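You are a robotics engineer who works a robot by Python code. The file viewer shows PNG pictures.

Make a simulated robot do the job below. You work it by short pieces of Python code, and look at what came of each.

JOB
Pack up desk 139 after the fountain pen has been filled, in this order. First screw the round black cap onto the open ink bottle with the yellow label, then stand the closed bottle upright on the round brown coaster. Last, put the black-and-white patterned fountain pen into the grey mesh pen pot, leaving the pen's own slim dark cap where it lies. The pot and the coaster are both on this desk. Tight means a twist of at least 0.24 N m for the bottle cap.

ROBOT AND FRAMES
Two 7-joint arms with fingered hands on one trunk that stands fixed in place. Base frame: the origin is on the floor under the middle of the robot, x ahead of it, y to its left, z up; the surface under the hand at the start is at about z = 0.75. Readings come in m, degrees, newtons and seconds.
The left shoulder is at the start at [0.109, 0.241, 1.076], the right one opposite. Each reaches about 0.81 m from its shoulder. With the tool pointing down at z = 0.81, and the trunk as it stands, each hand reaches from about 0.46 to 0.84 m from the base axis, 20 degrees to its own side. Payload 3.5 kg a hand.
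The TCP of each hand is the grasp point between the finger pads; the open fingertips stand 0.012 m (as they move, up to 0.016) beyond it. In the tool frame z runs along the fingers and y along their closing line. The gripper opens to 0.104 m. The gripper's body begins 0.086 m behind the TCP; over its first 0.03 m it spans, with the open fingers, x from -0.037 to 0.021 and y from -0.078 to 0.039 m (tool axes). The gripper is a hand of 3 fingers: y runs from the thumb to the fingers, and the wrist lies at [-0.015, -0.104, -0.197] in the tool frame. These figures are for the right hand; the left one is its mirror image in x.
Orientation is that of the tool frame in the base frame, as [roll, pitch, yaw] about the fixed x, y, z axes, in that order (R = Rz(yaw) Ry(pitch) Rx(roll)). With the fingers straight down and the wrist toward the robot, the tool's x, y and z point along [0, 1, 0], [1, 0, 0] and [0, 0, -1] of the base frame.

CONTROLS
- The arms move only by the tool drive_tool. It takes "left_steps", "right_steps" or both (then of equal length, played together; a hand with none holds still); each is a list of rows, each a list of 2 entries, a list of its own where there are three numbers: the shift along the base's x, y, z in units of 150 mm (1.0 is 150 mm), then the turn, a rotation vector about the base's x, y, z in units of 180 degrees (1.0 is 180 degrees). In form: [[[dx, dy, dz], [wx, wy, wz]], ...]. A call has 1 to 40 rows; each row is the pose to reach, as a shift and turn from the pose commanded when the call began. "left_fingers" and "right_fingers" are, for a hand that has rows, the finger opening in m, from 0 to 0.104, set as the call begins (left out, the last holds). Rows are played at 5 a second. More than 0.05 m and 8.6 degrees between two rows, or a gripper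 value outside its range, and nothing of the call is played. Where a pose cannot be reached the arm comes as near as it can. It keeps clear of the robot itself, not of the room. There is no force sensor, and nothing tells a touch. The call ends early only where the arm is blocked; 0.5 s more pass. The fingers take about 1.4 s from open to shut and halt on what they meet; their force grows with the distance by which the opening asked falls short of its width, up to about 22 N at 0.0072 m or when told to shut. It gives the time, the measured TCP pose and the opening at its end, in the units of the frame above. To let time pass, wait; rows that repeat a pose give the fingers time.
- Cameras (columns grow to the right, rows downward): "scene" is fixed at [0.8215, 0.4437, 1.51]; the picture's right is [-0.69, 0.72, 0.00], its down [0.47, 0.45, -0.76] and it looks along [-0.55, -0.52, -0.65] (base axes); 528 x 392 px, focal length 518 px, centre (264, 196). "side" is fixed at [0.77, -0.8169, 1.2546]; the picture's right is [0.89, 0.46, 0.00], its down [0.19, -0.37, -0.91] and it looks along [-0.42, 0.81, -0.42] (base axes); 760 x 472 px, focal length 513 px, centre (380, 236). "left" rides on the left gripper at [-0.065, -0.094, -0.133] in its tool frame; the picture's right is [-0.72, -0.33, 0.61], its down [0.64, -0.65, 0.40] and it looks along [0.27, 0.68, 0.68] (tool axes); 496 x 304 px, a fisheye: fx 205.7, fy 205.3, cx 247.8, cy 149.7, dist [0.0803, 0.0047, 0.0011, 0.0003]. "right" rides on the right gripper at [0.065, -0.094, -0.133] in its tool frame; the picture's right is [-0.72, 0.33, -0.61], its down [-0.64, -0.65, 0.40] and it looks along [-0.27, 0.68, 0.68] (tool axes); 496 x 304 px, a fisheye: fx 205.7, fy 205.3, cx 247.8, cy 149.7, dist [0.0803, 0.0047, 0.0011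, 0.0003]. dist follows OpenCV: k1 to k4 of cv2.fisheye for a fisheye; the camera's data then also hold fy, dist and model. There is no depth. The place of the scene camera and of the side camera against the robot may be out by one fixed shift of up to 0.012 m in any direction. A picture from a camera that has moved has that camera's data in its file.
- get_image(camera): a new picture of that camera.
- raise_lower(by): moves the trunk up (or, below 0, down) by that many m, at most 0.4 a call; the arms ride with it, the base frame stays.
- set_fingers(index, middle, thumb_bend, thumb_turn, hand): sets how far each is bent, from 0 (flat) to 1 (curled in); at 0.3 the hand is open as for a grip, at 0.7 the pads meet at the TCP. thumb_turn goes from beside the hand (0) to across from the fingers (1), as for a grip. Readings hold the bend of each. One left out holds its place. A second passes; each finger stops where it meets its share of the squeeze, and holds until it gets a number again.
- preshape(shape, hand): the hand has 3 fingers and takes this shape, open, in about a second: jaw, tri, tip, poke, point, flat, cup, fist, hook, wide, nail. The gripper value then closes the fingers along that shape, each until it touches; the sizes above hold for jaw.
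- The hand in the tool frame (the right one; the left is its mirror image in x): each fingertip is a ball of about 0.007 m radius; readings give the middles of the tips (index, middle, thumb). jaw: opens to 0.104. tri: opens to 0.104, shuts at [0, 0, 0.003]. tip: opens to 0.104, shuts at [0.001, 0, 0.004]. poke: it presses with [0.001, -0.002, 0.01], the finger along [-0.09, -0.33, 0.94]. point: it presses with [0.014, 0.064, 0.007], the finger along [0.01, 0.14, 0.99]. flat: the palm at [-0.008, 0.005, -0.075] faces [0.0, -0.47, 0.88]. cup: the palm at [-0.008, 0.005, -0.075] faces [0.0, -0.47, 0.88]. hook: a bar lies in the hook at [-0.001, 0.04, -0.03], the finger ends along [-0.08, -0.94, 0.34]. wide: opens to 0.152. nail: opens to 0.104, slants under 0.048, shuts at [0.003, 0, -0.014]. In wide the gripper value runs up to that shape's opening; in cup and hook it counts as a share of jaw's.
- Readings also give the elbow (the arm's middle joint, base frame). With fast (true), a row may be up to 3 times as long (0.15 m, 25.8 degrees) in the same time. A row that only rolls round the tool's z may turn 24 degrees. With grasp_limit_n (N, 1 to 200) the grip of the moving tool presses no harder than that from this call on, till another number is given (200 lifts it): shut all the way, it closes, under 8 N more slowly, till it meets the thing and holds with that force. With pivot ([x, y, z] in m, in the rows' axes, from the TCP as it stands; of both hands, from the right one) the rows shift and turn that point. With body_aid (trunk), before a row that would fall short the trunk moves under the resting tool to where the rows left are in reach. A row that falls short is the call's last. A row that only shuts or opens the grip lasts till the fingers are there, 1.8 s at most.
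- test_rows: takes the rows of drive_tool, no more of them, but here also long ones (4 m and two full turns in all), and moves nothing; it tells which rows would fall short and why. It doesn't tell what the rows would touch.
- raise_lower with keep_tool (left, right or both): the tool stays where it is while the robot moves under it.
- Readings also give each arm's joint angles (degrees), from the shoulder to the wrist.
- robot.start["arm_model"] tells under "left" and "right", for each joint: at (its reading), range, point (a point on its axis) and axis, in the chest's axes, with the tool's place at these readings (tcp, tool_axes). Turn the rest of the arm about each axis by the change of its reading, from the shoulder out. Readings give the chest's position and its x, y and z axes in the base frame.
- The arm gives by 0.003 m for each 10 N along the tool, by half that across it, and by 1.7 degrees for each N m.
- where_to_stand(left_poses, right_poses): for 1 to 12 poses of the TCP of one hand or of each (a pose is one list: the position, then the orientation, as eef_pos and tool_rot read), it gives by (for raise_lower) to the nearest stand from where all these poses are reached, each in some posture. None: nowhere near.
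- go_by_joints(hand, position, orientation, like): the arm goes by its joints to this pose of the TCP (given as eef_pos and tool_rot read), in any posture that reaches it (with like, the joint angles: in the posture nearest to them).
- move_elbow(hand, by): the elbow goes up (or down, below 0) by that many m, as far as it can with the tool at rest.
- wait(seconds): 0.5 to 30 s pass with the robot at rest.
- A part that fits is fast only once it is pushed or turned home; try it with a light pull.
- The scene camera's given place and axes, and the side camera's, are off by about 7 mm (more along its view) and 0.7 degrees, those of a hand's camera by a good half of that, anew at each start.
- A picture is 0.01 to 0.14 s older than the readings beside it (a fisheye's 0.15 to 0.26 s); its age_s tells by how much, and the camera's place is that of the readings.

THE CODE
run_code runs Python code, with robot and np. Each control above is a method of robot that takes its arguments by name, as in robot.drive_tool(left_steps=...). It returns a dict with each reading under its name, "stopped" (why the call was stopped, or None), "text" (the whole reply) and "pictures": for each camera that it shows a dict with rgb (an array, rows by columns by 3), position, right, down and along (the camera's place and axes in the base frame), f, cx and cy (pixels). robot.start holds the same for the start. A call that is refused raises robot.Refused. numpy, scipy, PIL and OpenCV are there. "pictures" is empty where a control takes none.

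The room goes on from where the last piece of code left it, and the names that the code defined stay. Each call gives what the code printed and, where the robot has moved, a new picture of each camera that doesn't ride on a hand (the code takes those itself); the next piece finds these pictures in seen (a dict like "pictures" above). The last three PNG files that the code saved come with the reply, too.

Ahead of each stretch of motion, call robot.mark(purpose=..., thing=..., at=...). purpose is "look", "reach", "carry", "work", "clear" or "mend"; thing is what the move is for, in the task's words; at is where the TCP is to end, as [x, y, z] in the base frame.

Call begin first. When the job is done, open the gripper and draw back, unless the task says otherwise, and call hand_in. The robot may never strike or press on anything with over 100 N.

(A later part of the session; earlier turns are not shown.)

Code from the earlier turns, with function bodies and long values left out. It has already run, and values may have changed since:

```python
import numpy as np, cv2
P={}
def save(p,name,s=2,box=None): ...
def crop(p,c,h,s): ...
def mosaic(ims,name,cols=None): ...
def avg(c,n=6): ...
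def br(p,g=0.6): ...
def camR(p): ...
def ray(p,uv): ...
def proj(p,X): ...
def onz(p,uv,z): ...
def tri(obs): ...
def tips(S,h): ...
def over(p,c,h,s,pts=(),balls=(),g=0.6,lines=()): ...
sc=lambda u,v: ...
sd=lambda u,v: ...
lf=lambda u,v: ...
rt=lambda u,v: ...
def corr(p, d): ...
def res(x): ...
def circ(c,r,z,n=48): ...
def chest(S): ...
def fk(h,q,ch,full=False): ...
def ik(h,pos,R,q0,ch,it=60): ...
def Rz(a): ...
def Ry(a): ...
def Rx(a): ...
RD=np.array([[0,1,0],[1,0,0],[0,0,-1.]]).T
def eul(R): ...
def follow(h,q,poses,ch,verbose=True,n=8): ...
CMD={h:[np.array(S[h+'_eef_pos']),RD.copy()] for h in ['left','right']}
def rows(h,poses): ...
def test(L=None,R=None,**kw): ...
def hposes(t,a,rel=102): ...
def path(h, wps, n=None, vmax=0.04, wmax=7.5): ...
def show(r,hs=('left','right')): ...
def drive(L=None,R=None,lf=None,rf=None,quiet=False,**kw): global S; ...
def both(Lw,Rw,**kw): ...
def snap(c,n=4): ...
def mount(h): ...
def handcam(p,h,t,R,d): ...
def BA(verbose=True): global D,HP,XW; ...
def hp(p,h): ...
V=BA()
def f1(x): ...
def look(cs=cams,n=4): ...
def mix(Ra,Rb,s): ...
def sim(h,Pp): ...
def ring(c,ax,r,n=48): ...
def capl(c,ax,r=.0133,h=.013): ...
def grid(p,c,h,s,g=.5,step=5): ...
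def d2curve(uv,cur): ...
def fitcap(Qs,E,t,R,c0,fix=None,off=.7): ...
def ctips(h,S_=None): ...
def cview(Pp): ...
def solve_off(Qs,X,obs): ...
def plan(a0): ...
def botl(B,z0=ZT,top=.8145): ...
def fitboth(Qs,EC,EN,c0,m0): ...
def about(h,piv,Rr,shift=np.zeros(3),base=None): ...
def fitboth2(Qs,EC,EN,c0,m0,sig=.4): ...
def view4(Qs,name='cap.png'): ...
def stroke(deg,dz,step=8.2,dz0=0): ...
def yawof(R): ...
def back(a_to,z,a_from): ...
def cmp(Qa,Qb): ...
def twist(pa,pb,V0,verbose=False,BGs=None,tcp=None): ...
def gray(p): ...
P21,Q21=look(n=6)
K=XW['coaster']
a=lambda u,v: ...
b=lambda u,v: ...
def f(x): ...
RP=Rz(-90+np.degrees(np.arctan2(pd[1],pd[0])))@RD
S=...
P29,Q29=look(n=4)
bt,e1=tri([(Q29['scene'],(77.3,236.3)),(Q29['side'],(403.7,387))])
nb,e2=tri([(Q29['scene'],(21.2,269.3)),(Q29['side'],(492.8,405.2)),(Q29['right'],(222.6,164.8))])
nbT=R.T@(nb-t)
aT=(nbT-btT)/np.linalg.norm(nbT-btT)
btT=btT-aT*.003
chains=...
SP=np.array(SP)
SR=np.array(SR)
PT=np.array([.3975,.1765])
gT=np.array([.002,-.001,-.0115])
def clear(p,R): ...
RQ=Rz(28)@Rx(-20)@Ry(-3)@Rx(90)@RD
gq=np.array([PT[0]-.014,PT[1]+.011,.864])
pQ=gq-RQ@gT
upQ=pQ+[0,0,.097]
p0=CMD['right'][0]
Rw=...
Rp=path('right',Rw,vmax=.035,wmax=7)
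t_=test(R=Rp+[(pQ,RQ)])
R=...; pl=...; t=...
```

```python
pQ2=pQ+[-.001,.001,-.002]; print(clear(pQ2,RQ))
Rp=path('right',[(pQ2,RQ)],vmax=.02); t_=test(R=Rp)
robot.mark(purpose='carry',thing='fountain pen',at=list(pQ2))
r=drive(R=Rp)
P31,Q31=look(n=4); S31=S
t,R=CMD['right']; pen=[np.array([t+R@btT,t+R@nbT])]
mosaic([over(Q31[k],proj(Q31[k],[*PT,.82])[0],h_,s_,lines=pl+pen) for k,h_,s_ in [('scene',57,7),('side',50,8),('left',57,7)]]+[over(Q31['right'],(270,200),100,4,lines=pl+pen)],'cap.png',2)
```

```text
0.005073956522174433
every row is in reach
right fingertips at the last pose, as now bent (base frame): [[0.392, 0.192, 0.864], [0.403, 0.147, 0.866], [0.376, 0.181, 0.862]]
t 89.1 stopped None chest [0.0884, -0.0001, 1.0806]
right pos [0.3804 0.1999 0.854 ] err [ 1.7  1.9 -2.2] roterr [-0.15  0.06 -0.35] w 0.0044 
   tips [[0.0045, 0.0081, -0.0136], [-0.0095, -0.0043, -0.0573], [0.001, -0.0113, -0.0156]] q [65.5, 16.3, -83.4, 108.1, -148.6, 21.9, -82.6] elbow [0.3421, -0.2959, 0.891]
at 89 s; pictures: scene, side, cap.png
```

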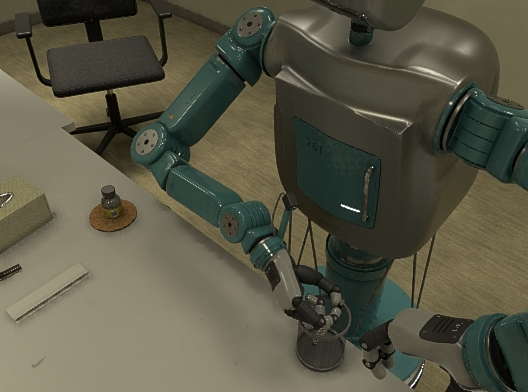

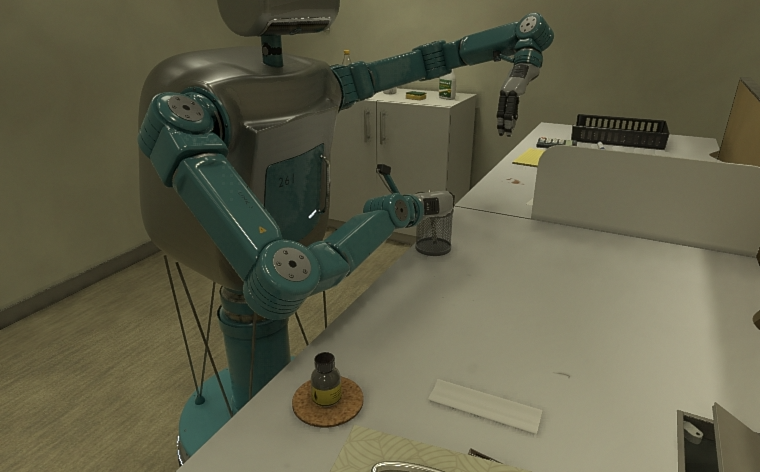

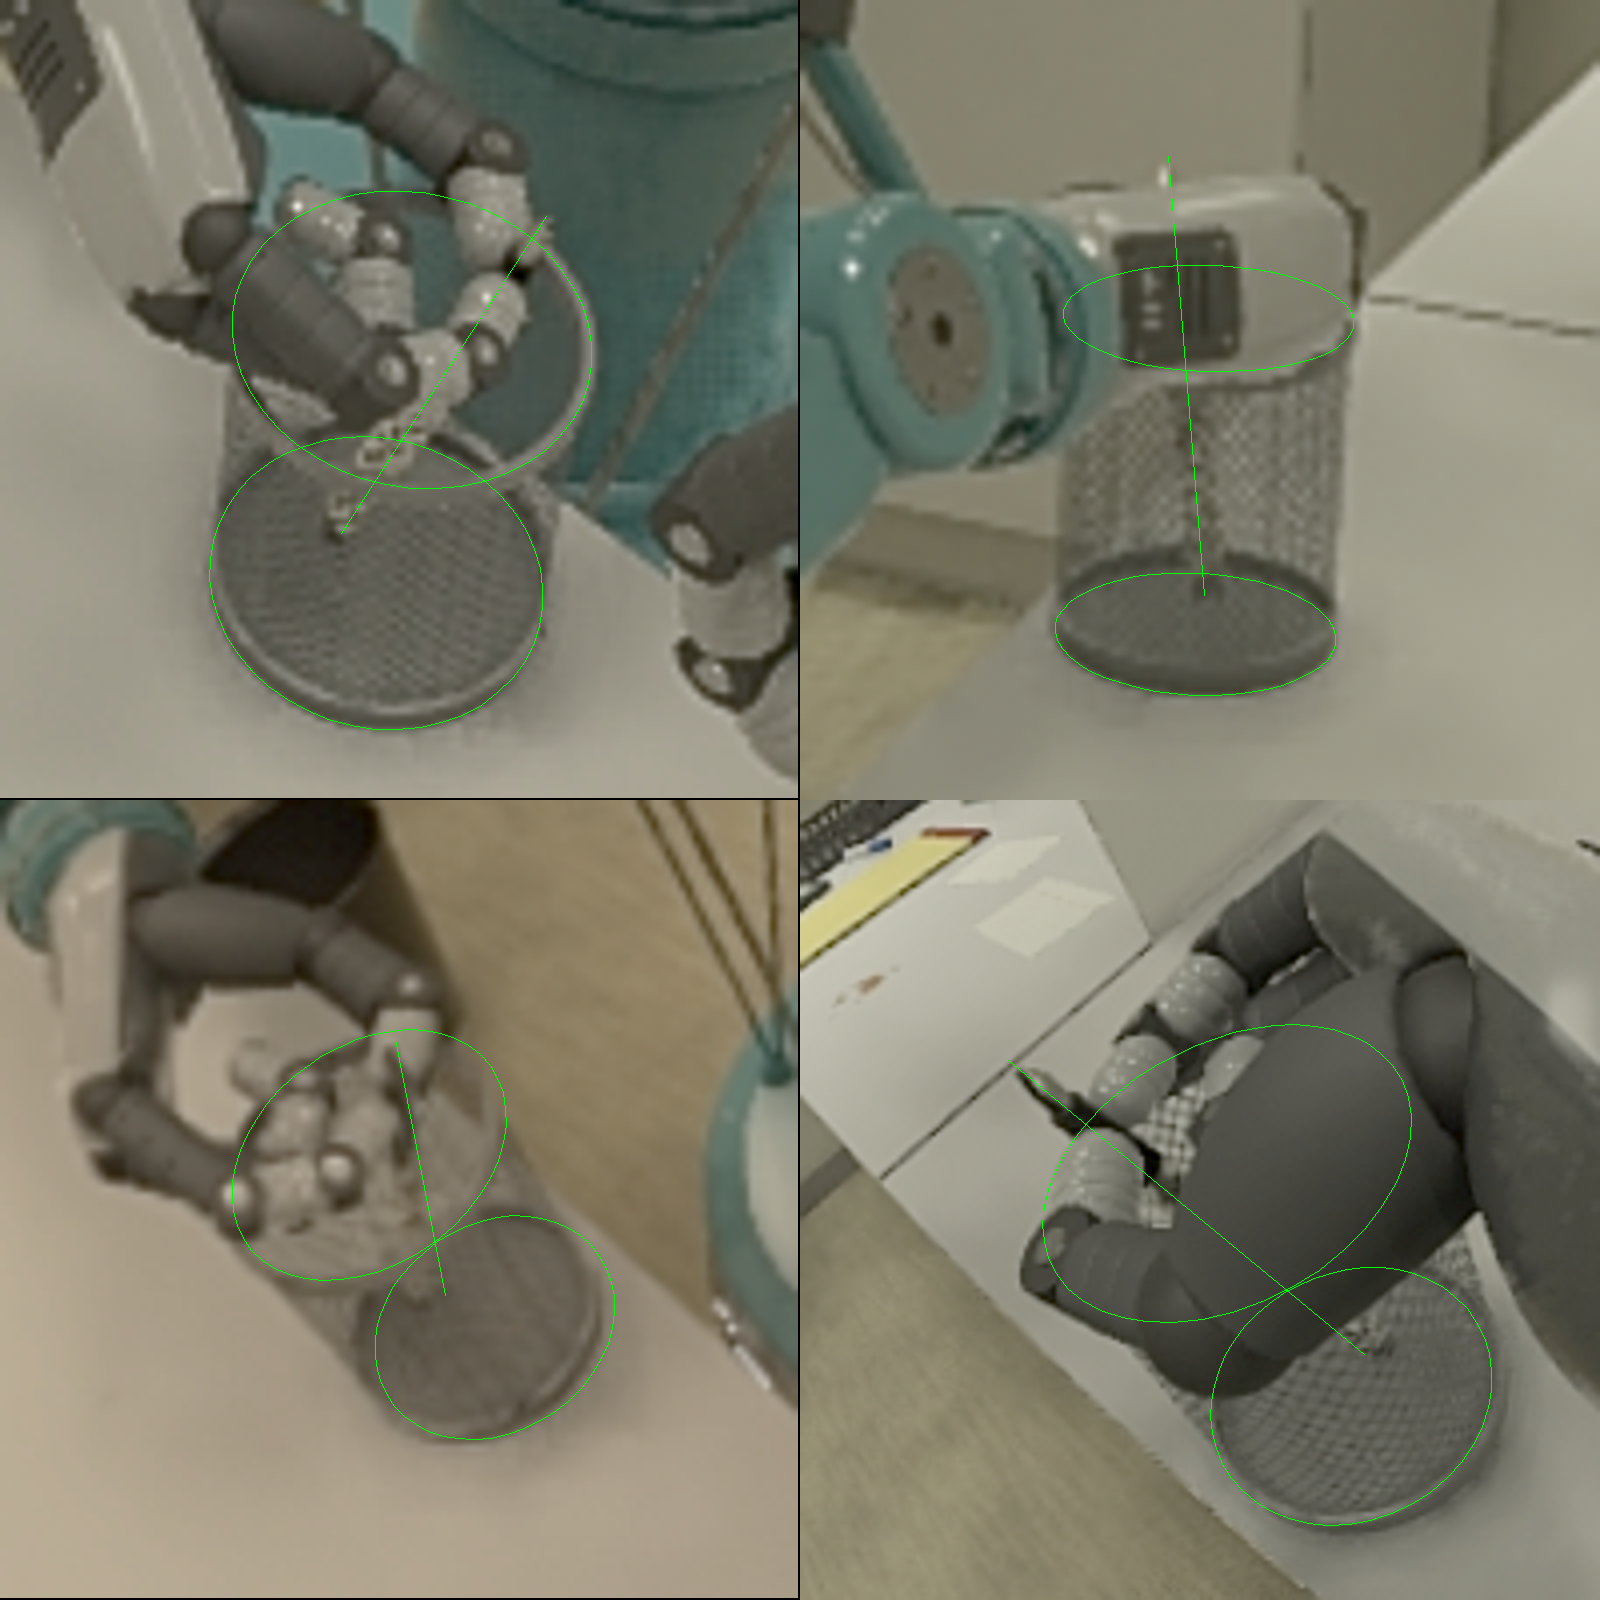

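```python
robot.mark(purpose='clear',thing='fountain pen',at=list(pQ2))
r=drive(R=[(pQ2,RQ)]*3,rf=.022)
P32,Q32=look(n=4); S32=S
mosaic([over(Q32[k],proj(Q32[k],[*PT,.82])[0],h_,s_) for k,h_,s_ in [('scene',57,7),('side',50,8),('left',57,7)]]+[over(Q32['right'],(270,200),100,4)],'cap.png',2)
```

```text
t 90.7 stopped None chest [0.0884, -0.0001, 1.0806]
right pos [0.3803 0.1999 0.8543] err [ 1.6  1.9 -1.9] roterr [-0.19  0.11 -0.37] w 0.022 
   tips [[0.0029, 0.018, -0.0131], [-0.0095, -0.0051, -0.047], [0.0016, -0.0184, -0.0152]] q [65.5, 16.3, -83.4, 108.2, -148.6, 22.0, -82.5] elbow [0.3428, -0.296, 0.8923]
at 91 s; pictures: scene, side, cap.png
```

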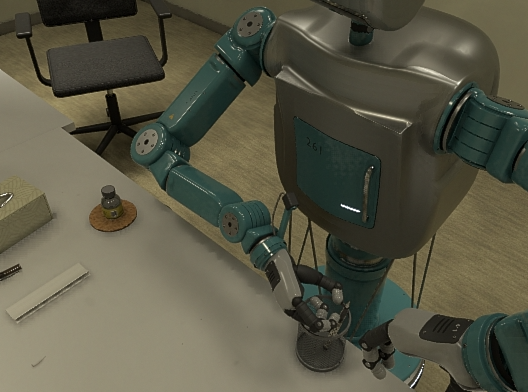

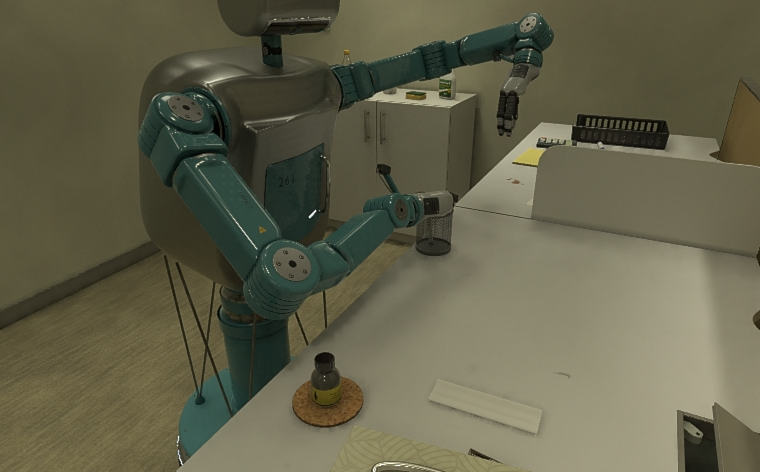

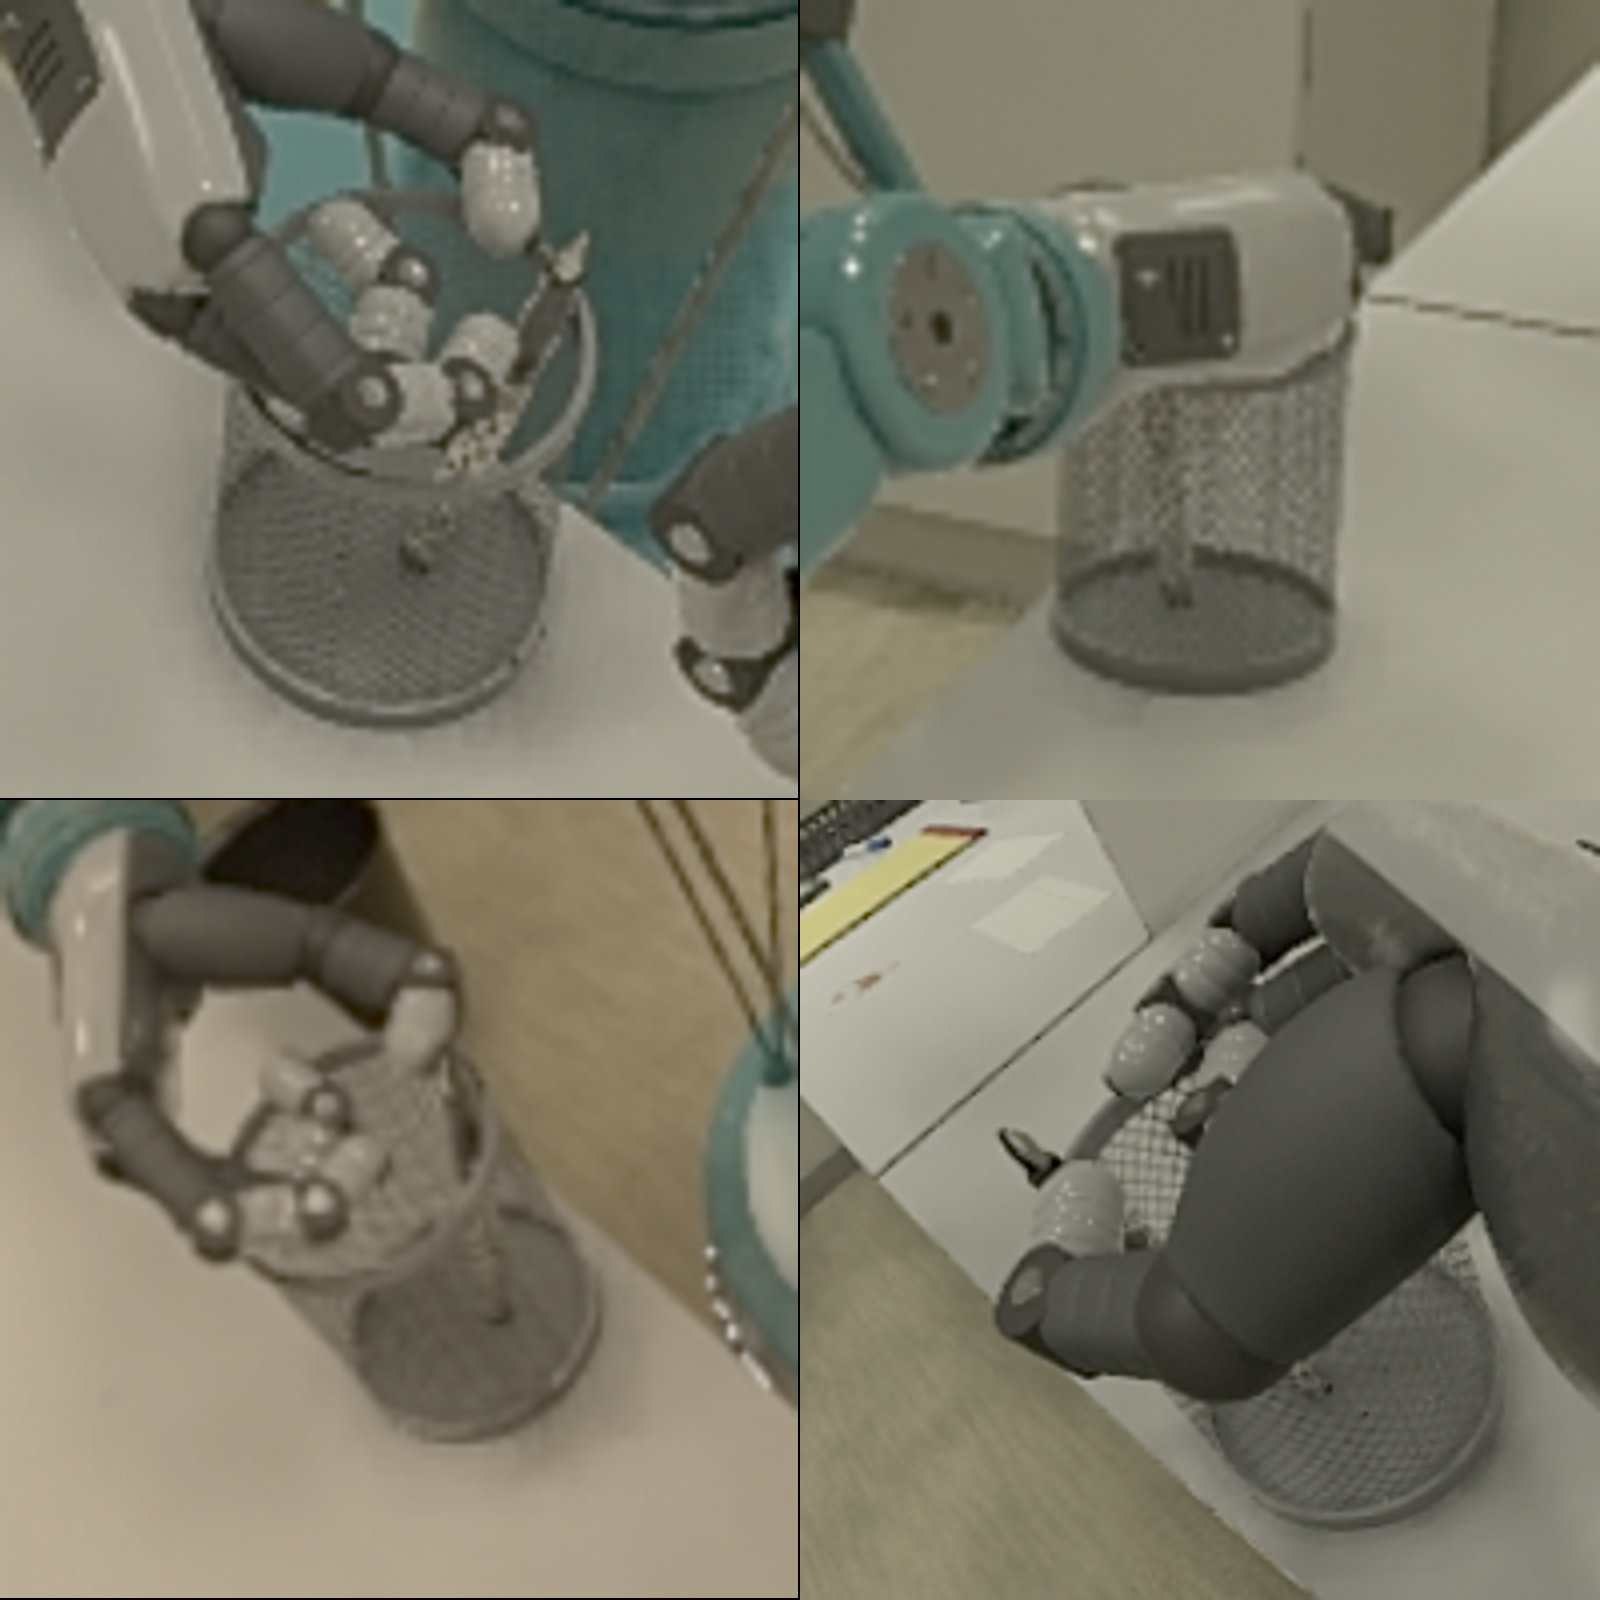

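```python
hq=RQ[:,2]*[1,1,0]; hq/=np.linalg.norm(hq); end=np.array([.48,-.02,.99])
Rp=path('right',[(pQ2+[0,0,.03]-hq*.015,RQ,1.5),(pQ2+[0,0,.075]-hq*.075,RQ),(end,Rz(-10)@RQ)]); t_=test(R=Rp)
robot.mark(purpose='clear',thing='fountain pen',at=list(end))
r=drive(R=Rp,rf=.045)
P33,Q33=look(n=5); S33=S
bl=botl(K,z0=.755,top=.8215)+[circ(K,.05,.7545)]
mosaic([over(Q33['scene'],proj(Q33['scene'],[*PT,.81])[0],50,8,lines=pl),over(Q33['side'],proj(Q33['side'],[*PT,.81])[0],40,10,lines=pl),over(Q33['scene'],proj(Q33['scene'],[K[0],K[1],.78])[0],33,12),over(Q33['side'],proj(Q33['side'],[K[0],K[1],.78])[0],50,8)],'cap.png',2)
mosaic([crop(br(P['side']),(475,410),77,5),crop(br(P33['side']),(475,410),77,5),crop(br(P['scene']),(50,285),55,7),crop(br(P33['scene']),(50,285),55,7)],'pen.png',2)
```

```text
every row is in reach
right fingertips at the last pose, as now bent (base frame): [[0.501, -0.025, 0.998], [0.492, -0.066, 0.997], [0.467, -0.039, 0.995]]
t 93.2 stopped None chest [0.089, -0.0007, 1.0827]
right pos [ 0.4817 -0.02    0.9903] err [ 1.7 -0.   0.3] roterr [-0.04 -0.11  0.18] w 0.0439 
   tips [[0.0012, 0.0293, -0.0134], [-0.0095, -0.0051, -0.047], [0.0013, -0.03, -0.0147]] q [96.6, 56.0, -88.6, 120.8, -73.8, 13.0, -127.9] elbow [0.3, -0.4765, 1.0542]
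at 93 s; pictures: scene, side, cap.png, pen.png
```

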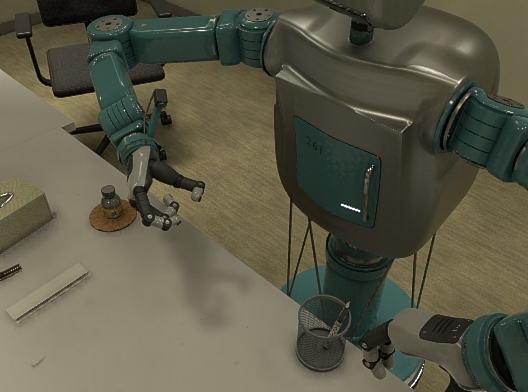

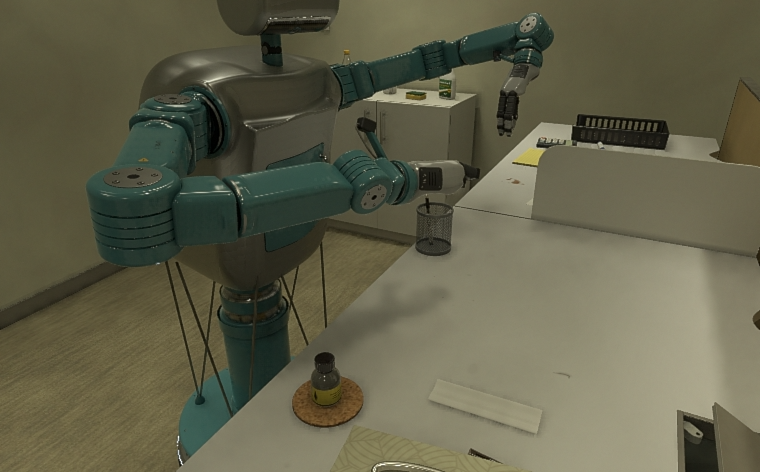

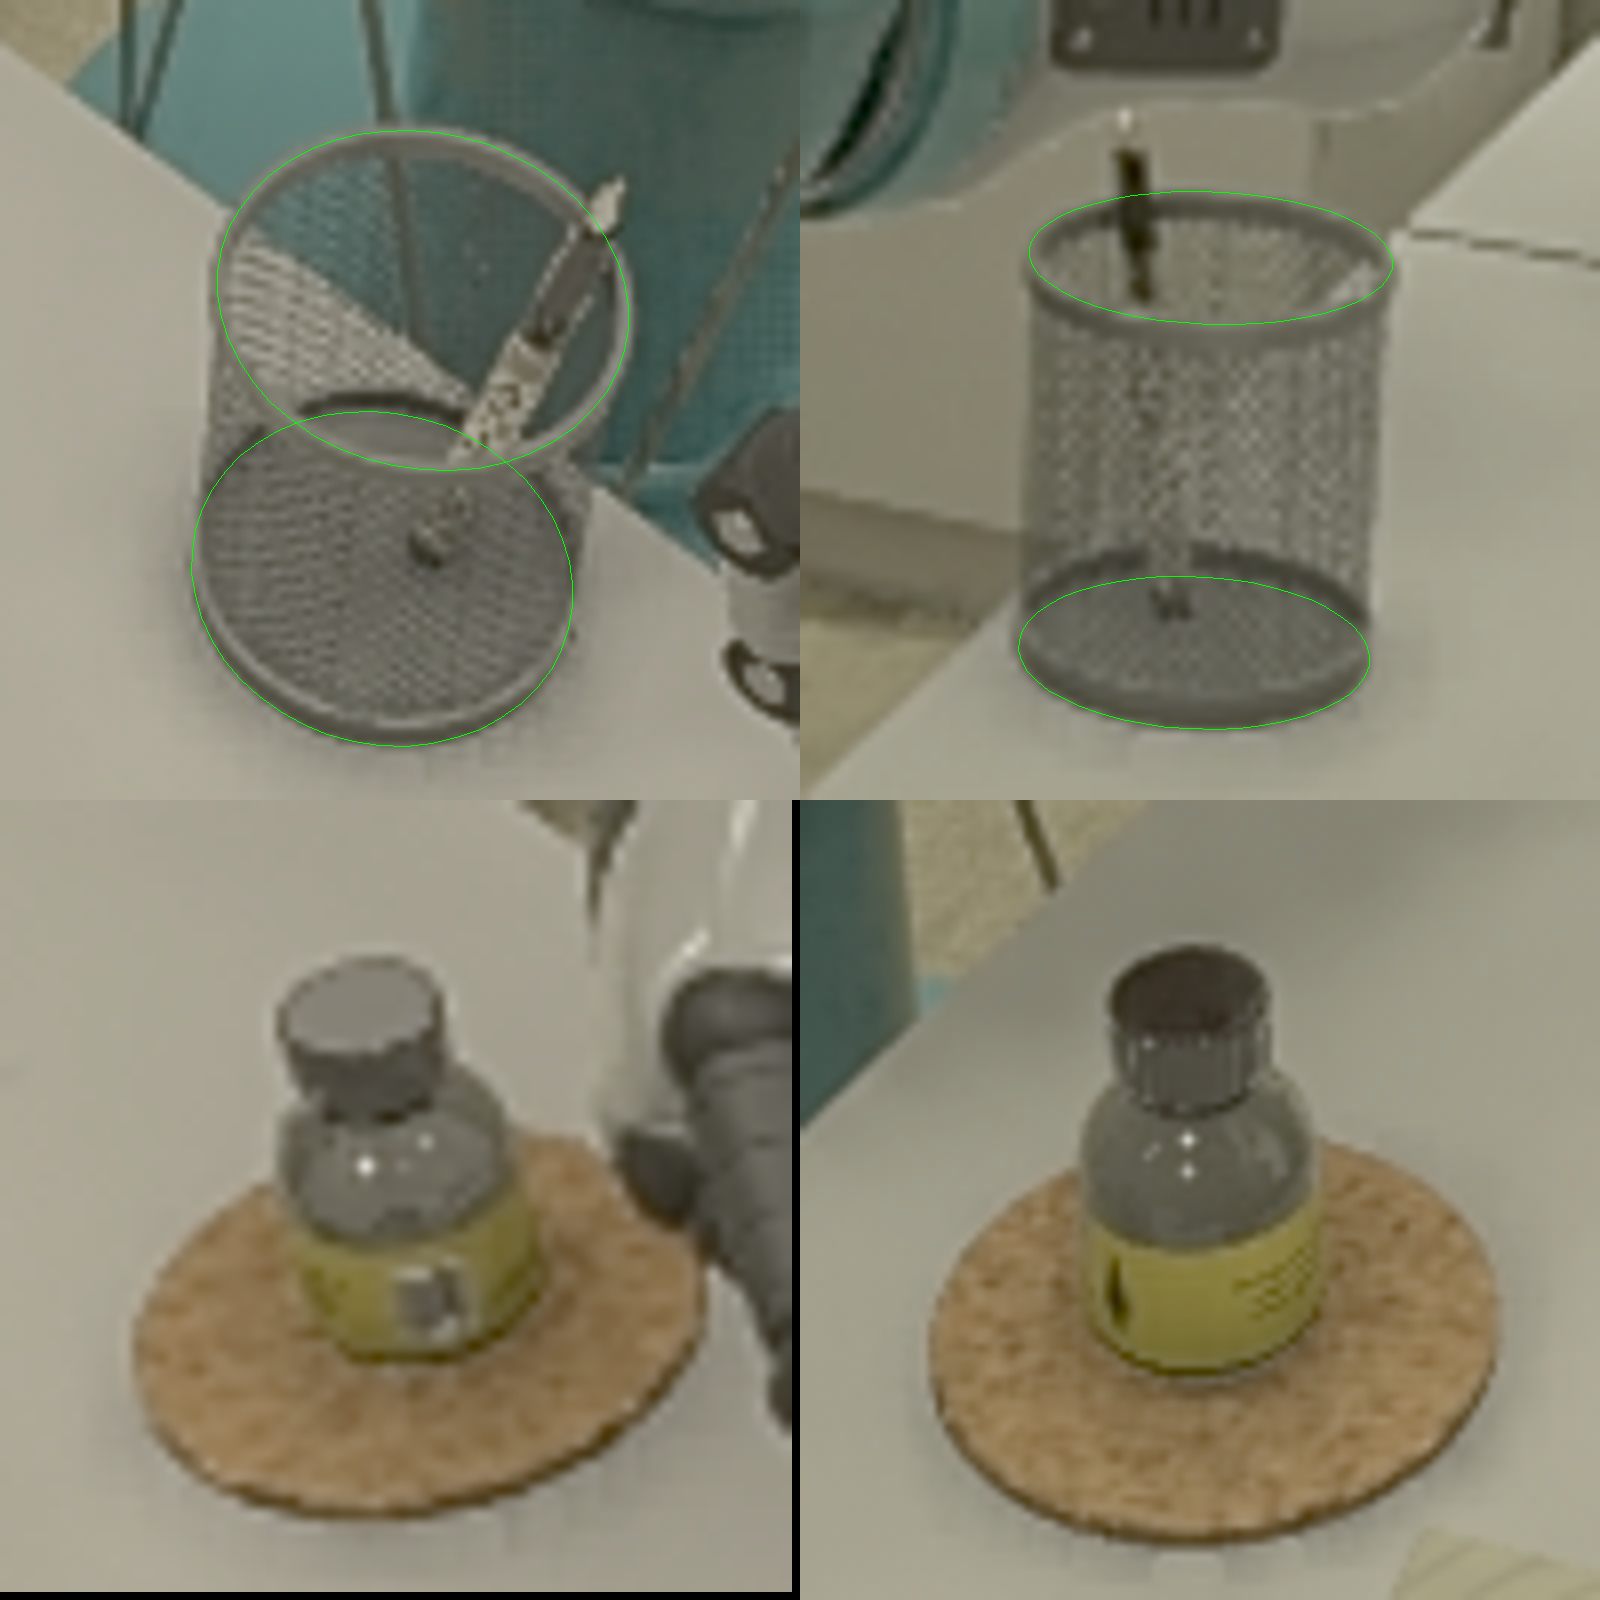

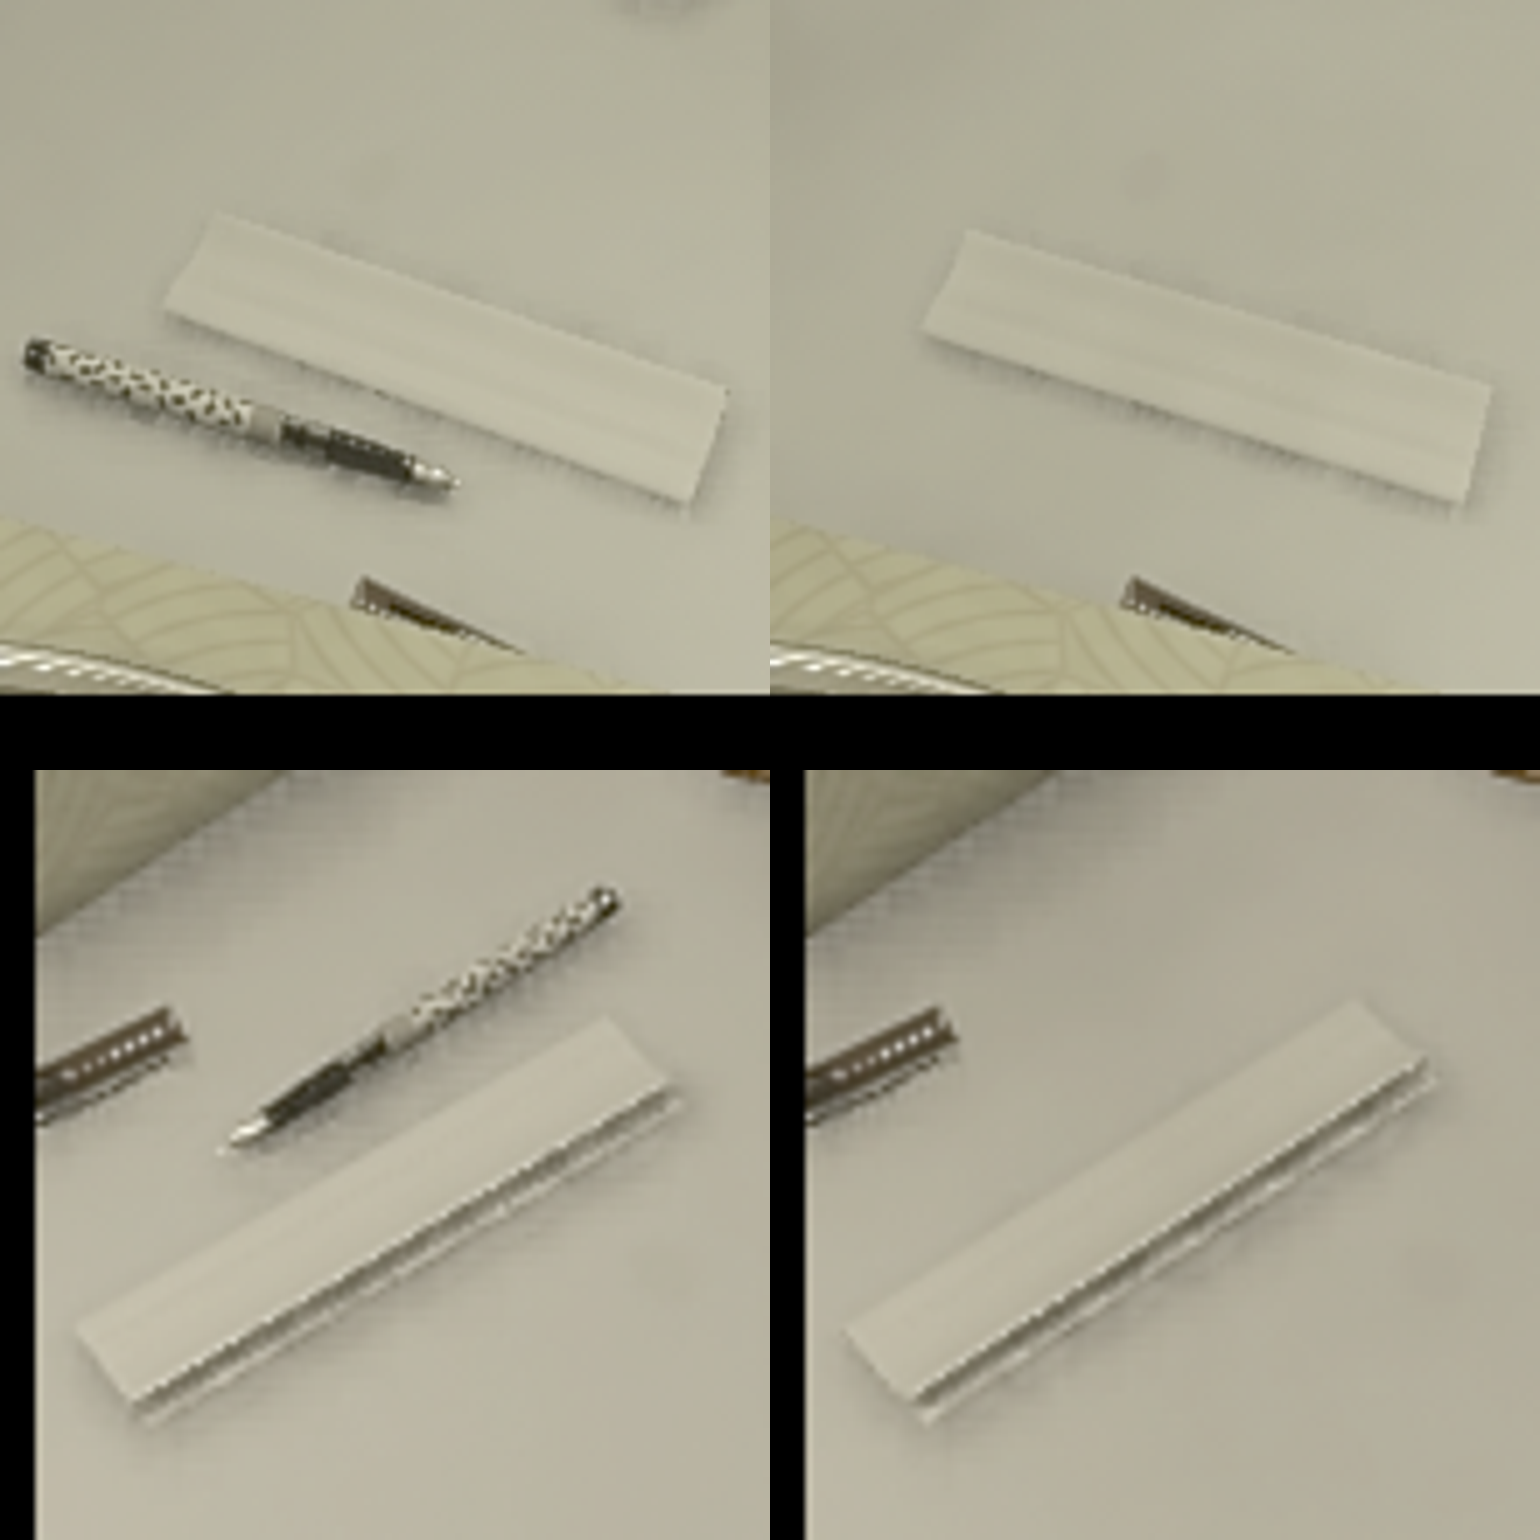

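Request:
hand_in()

```text
Handed in.
```

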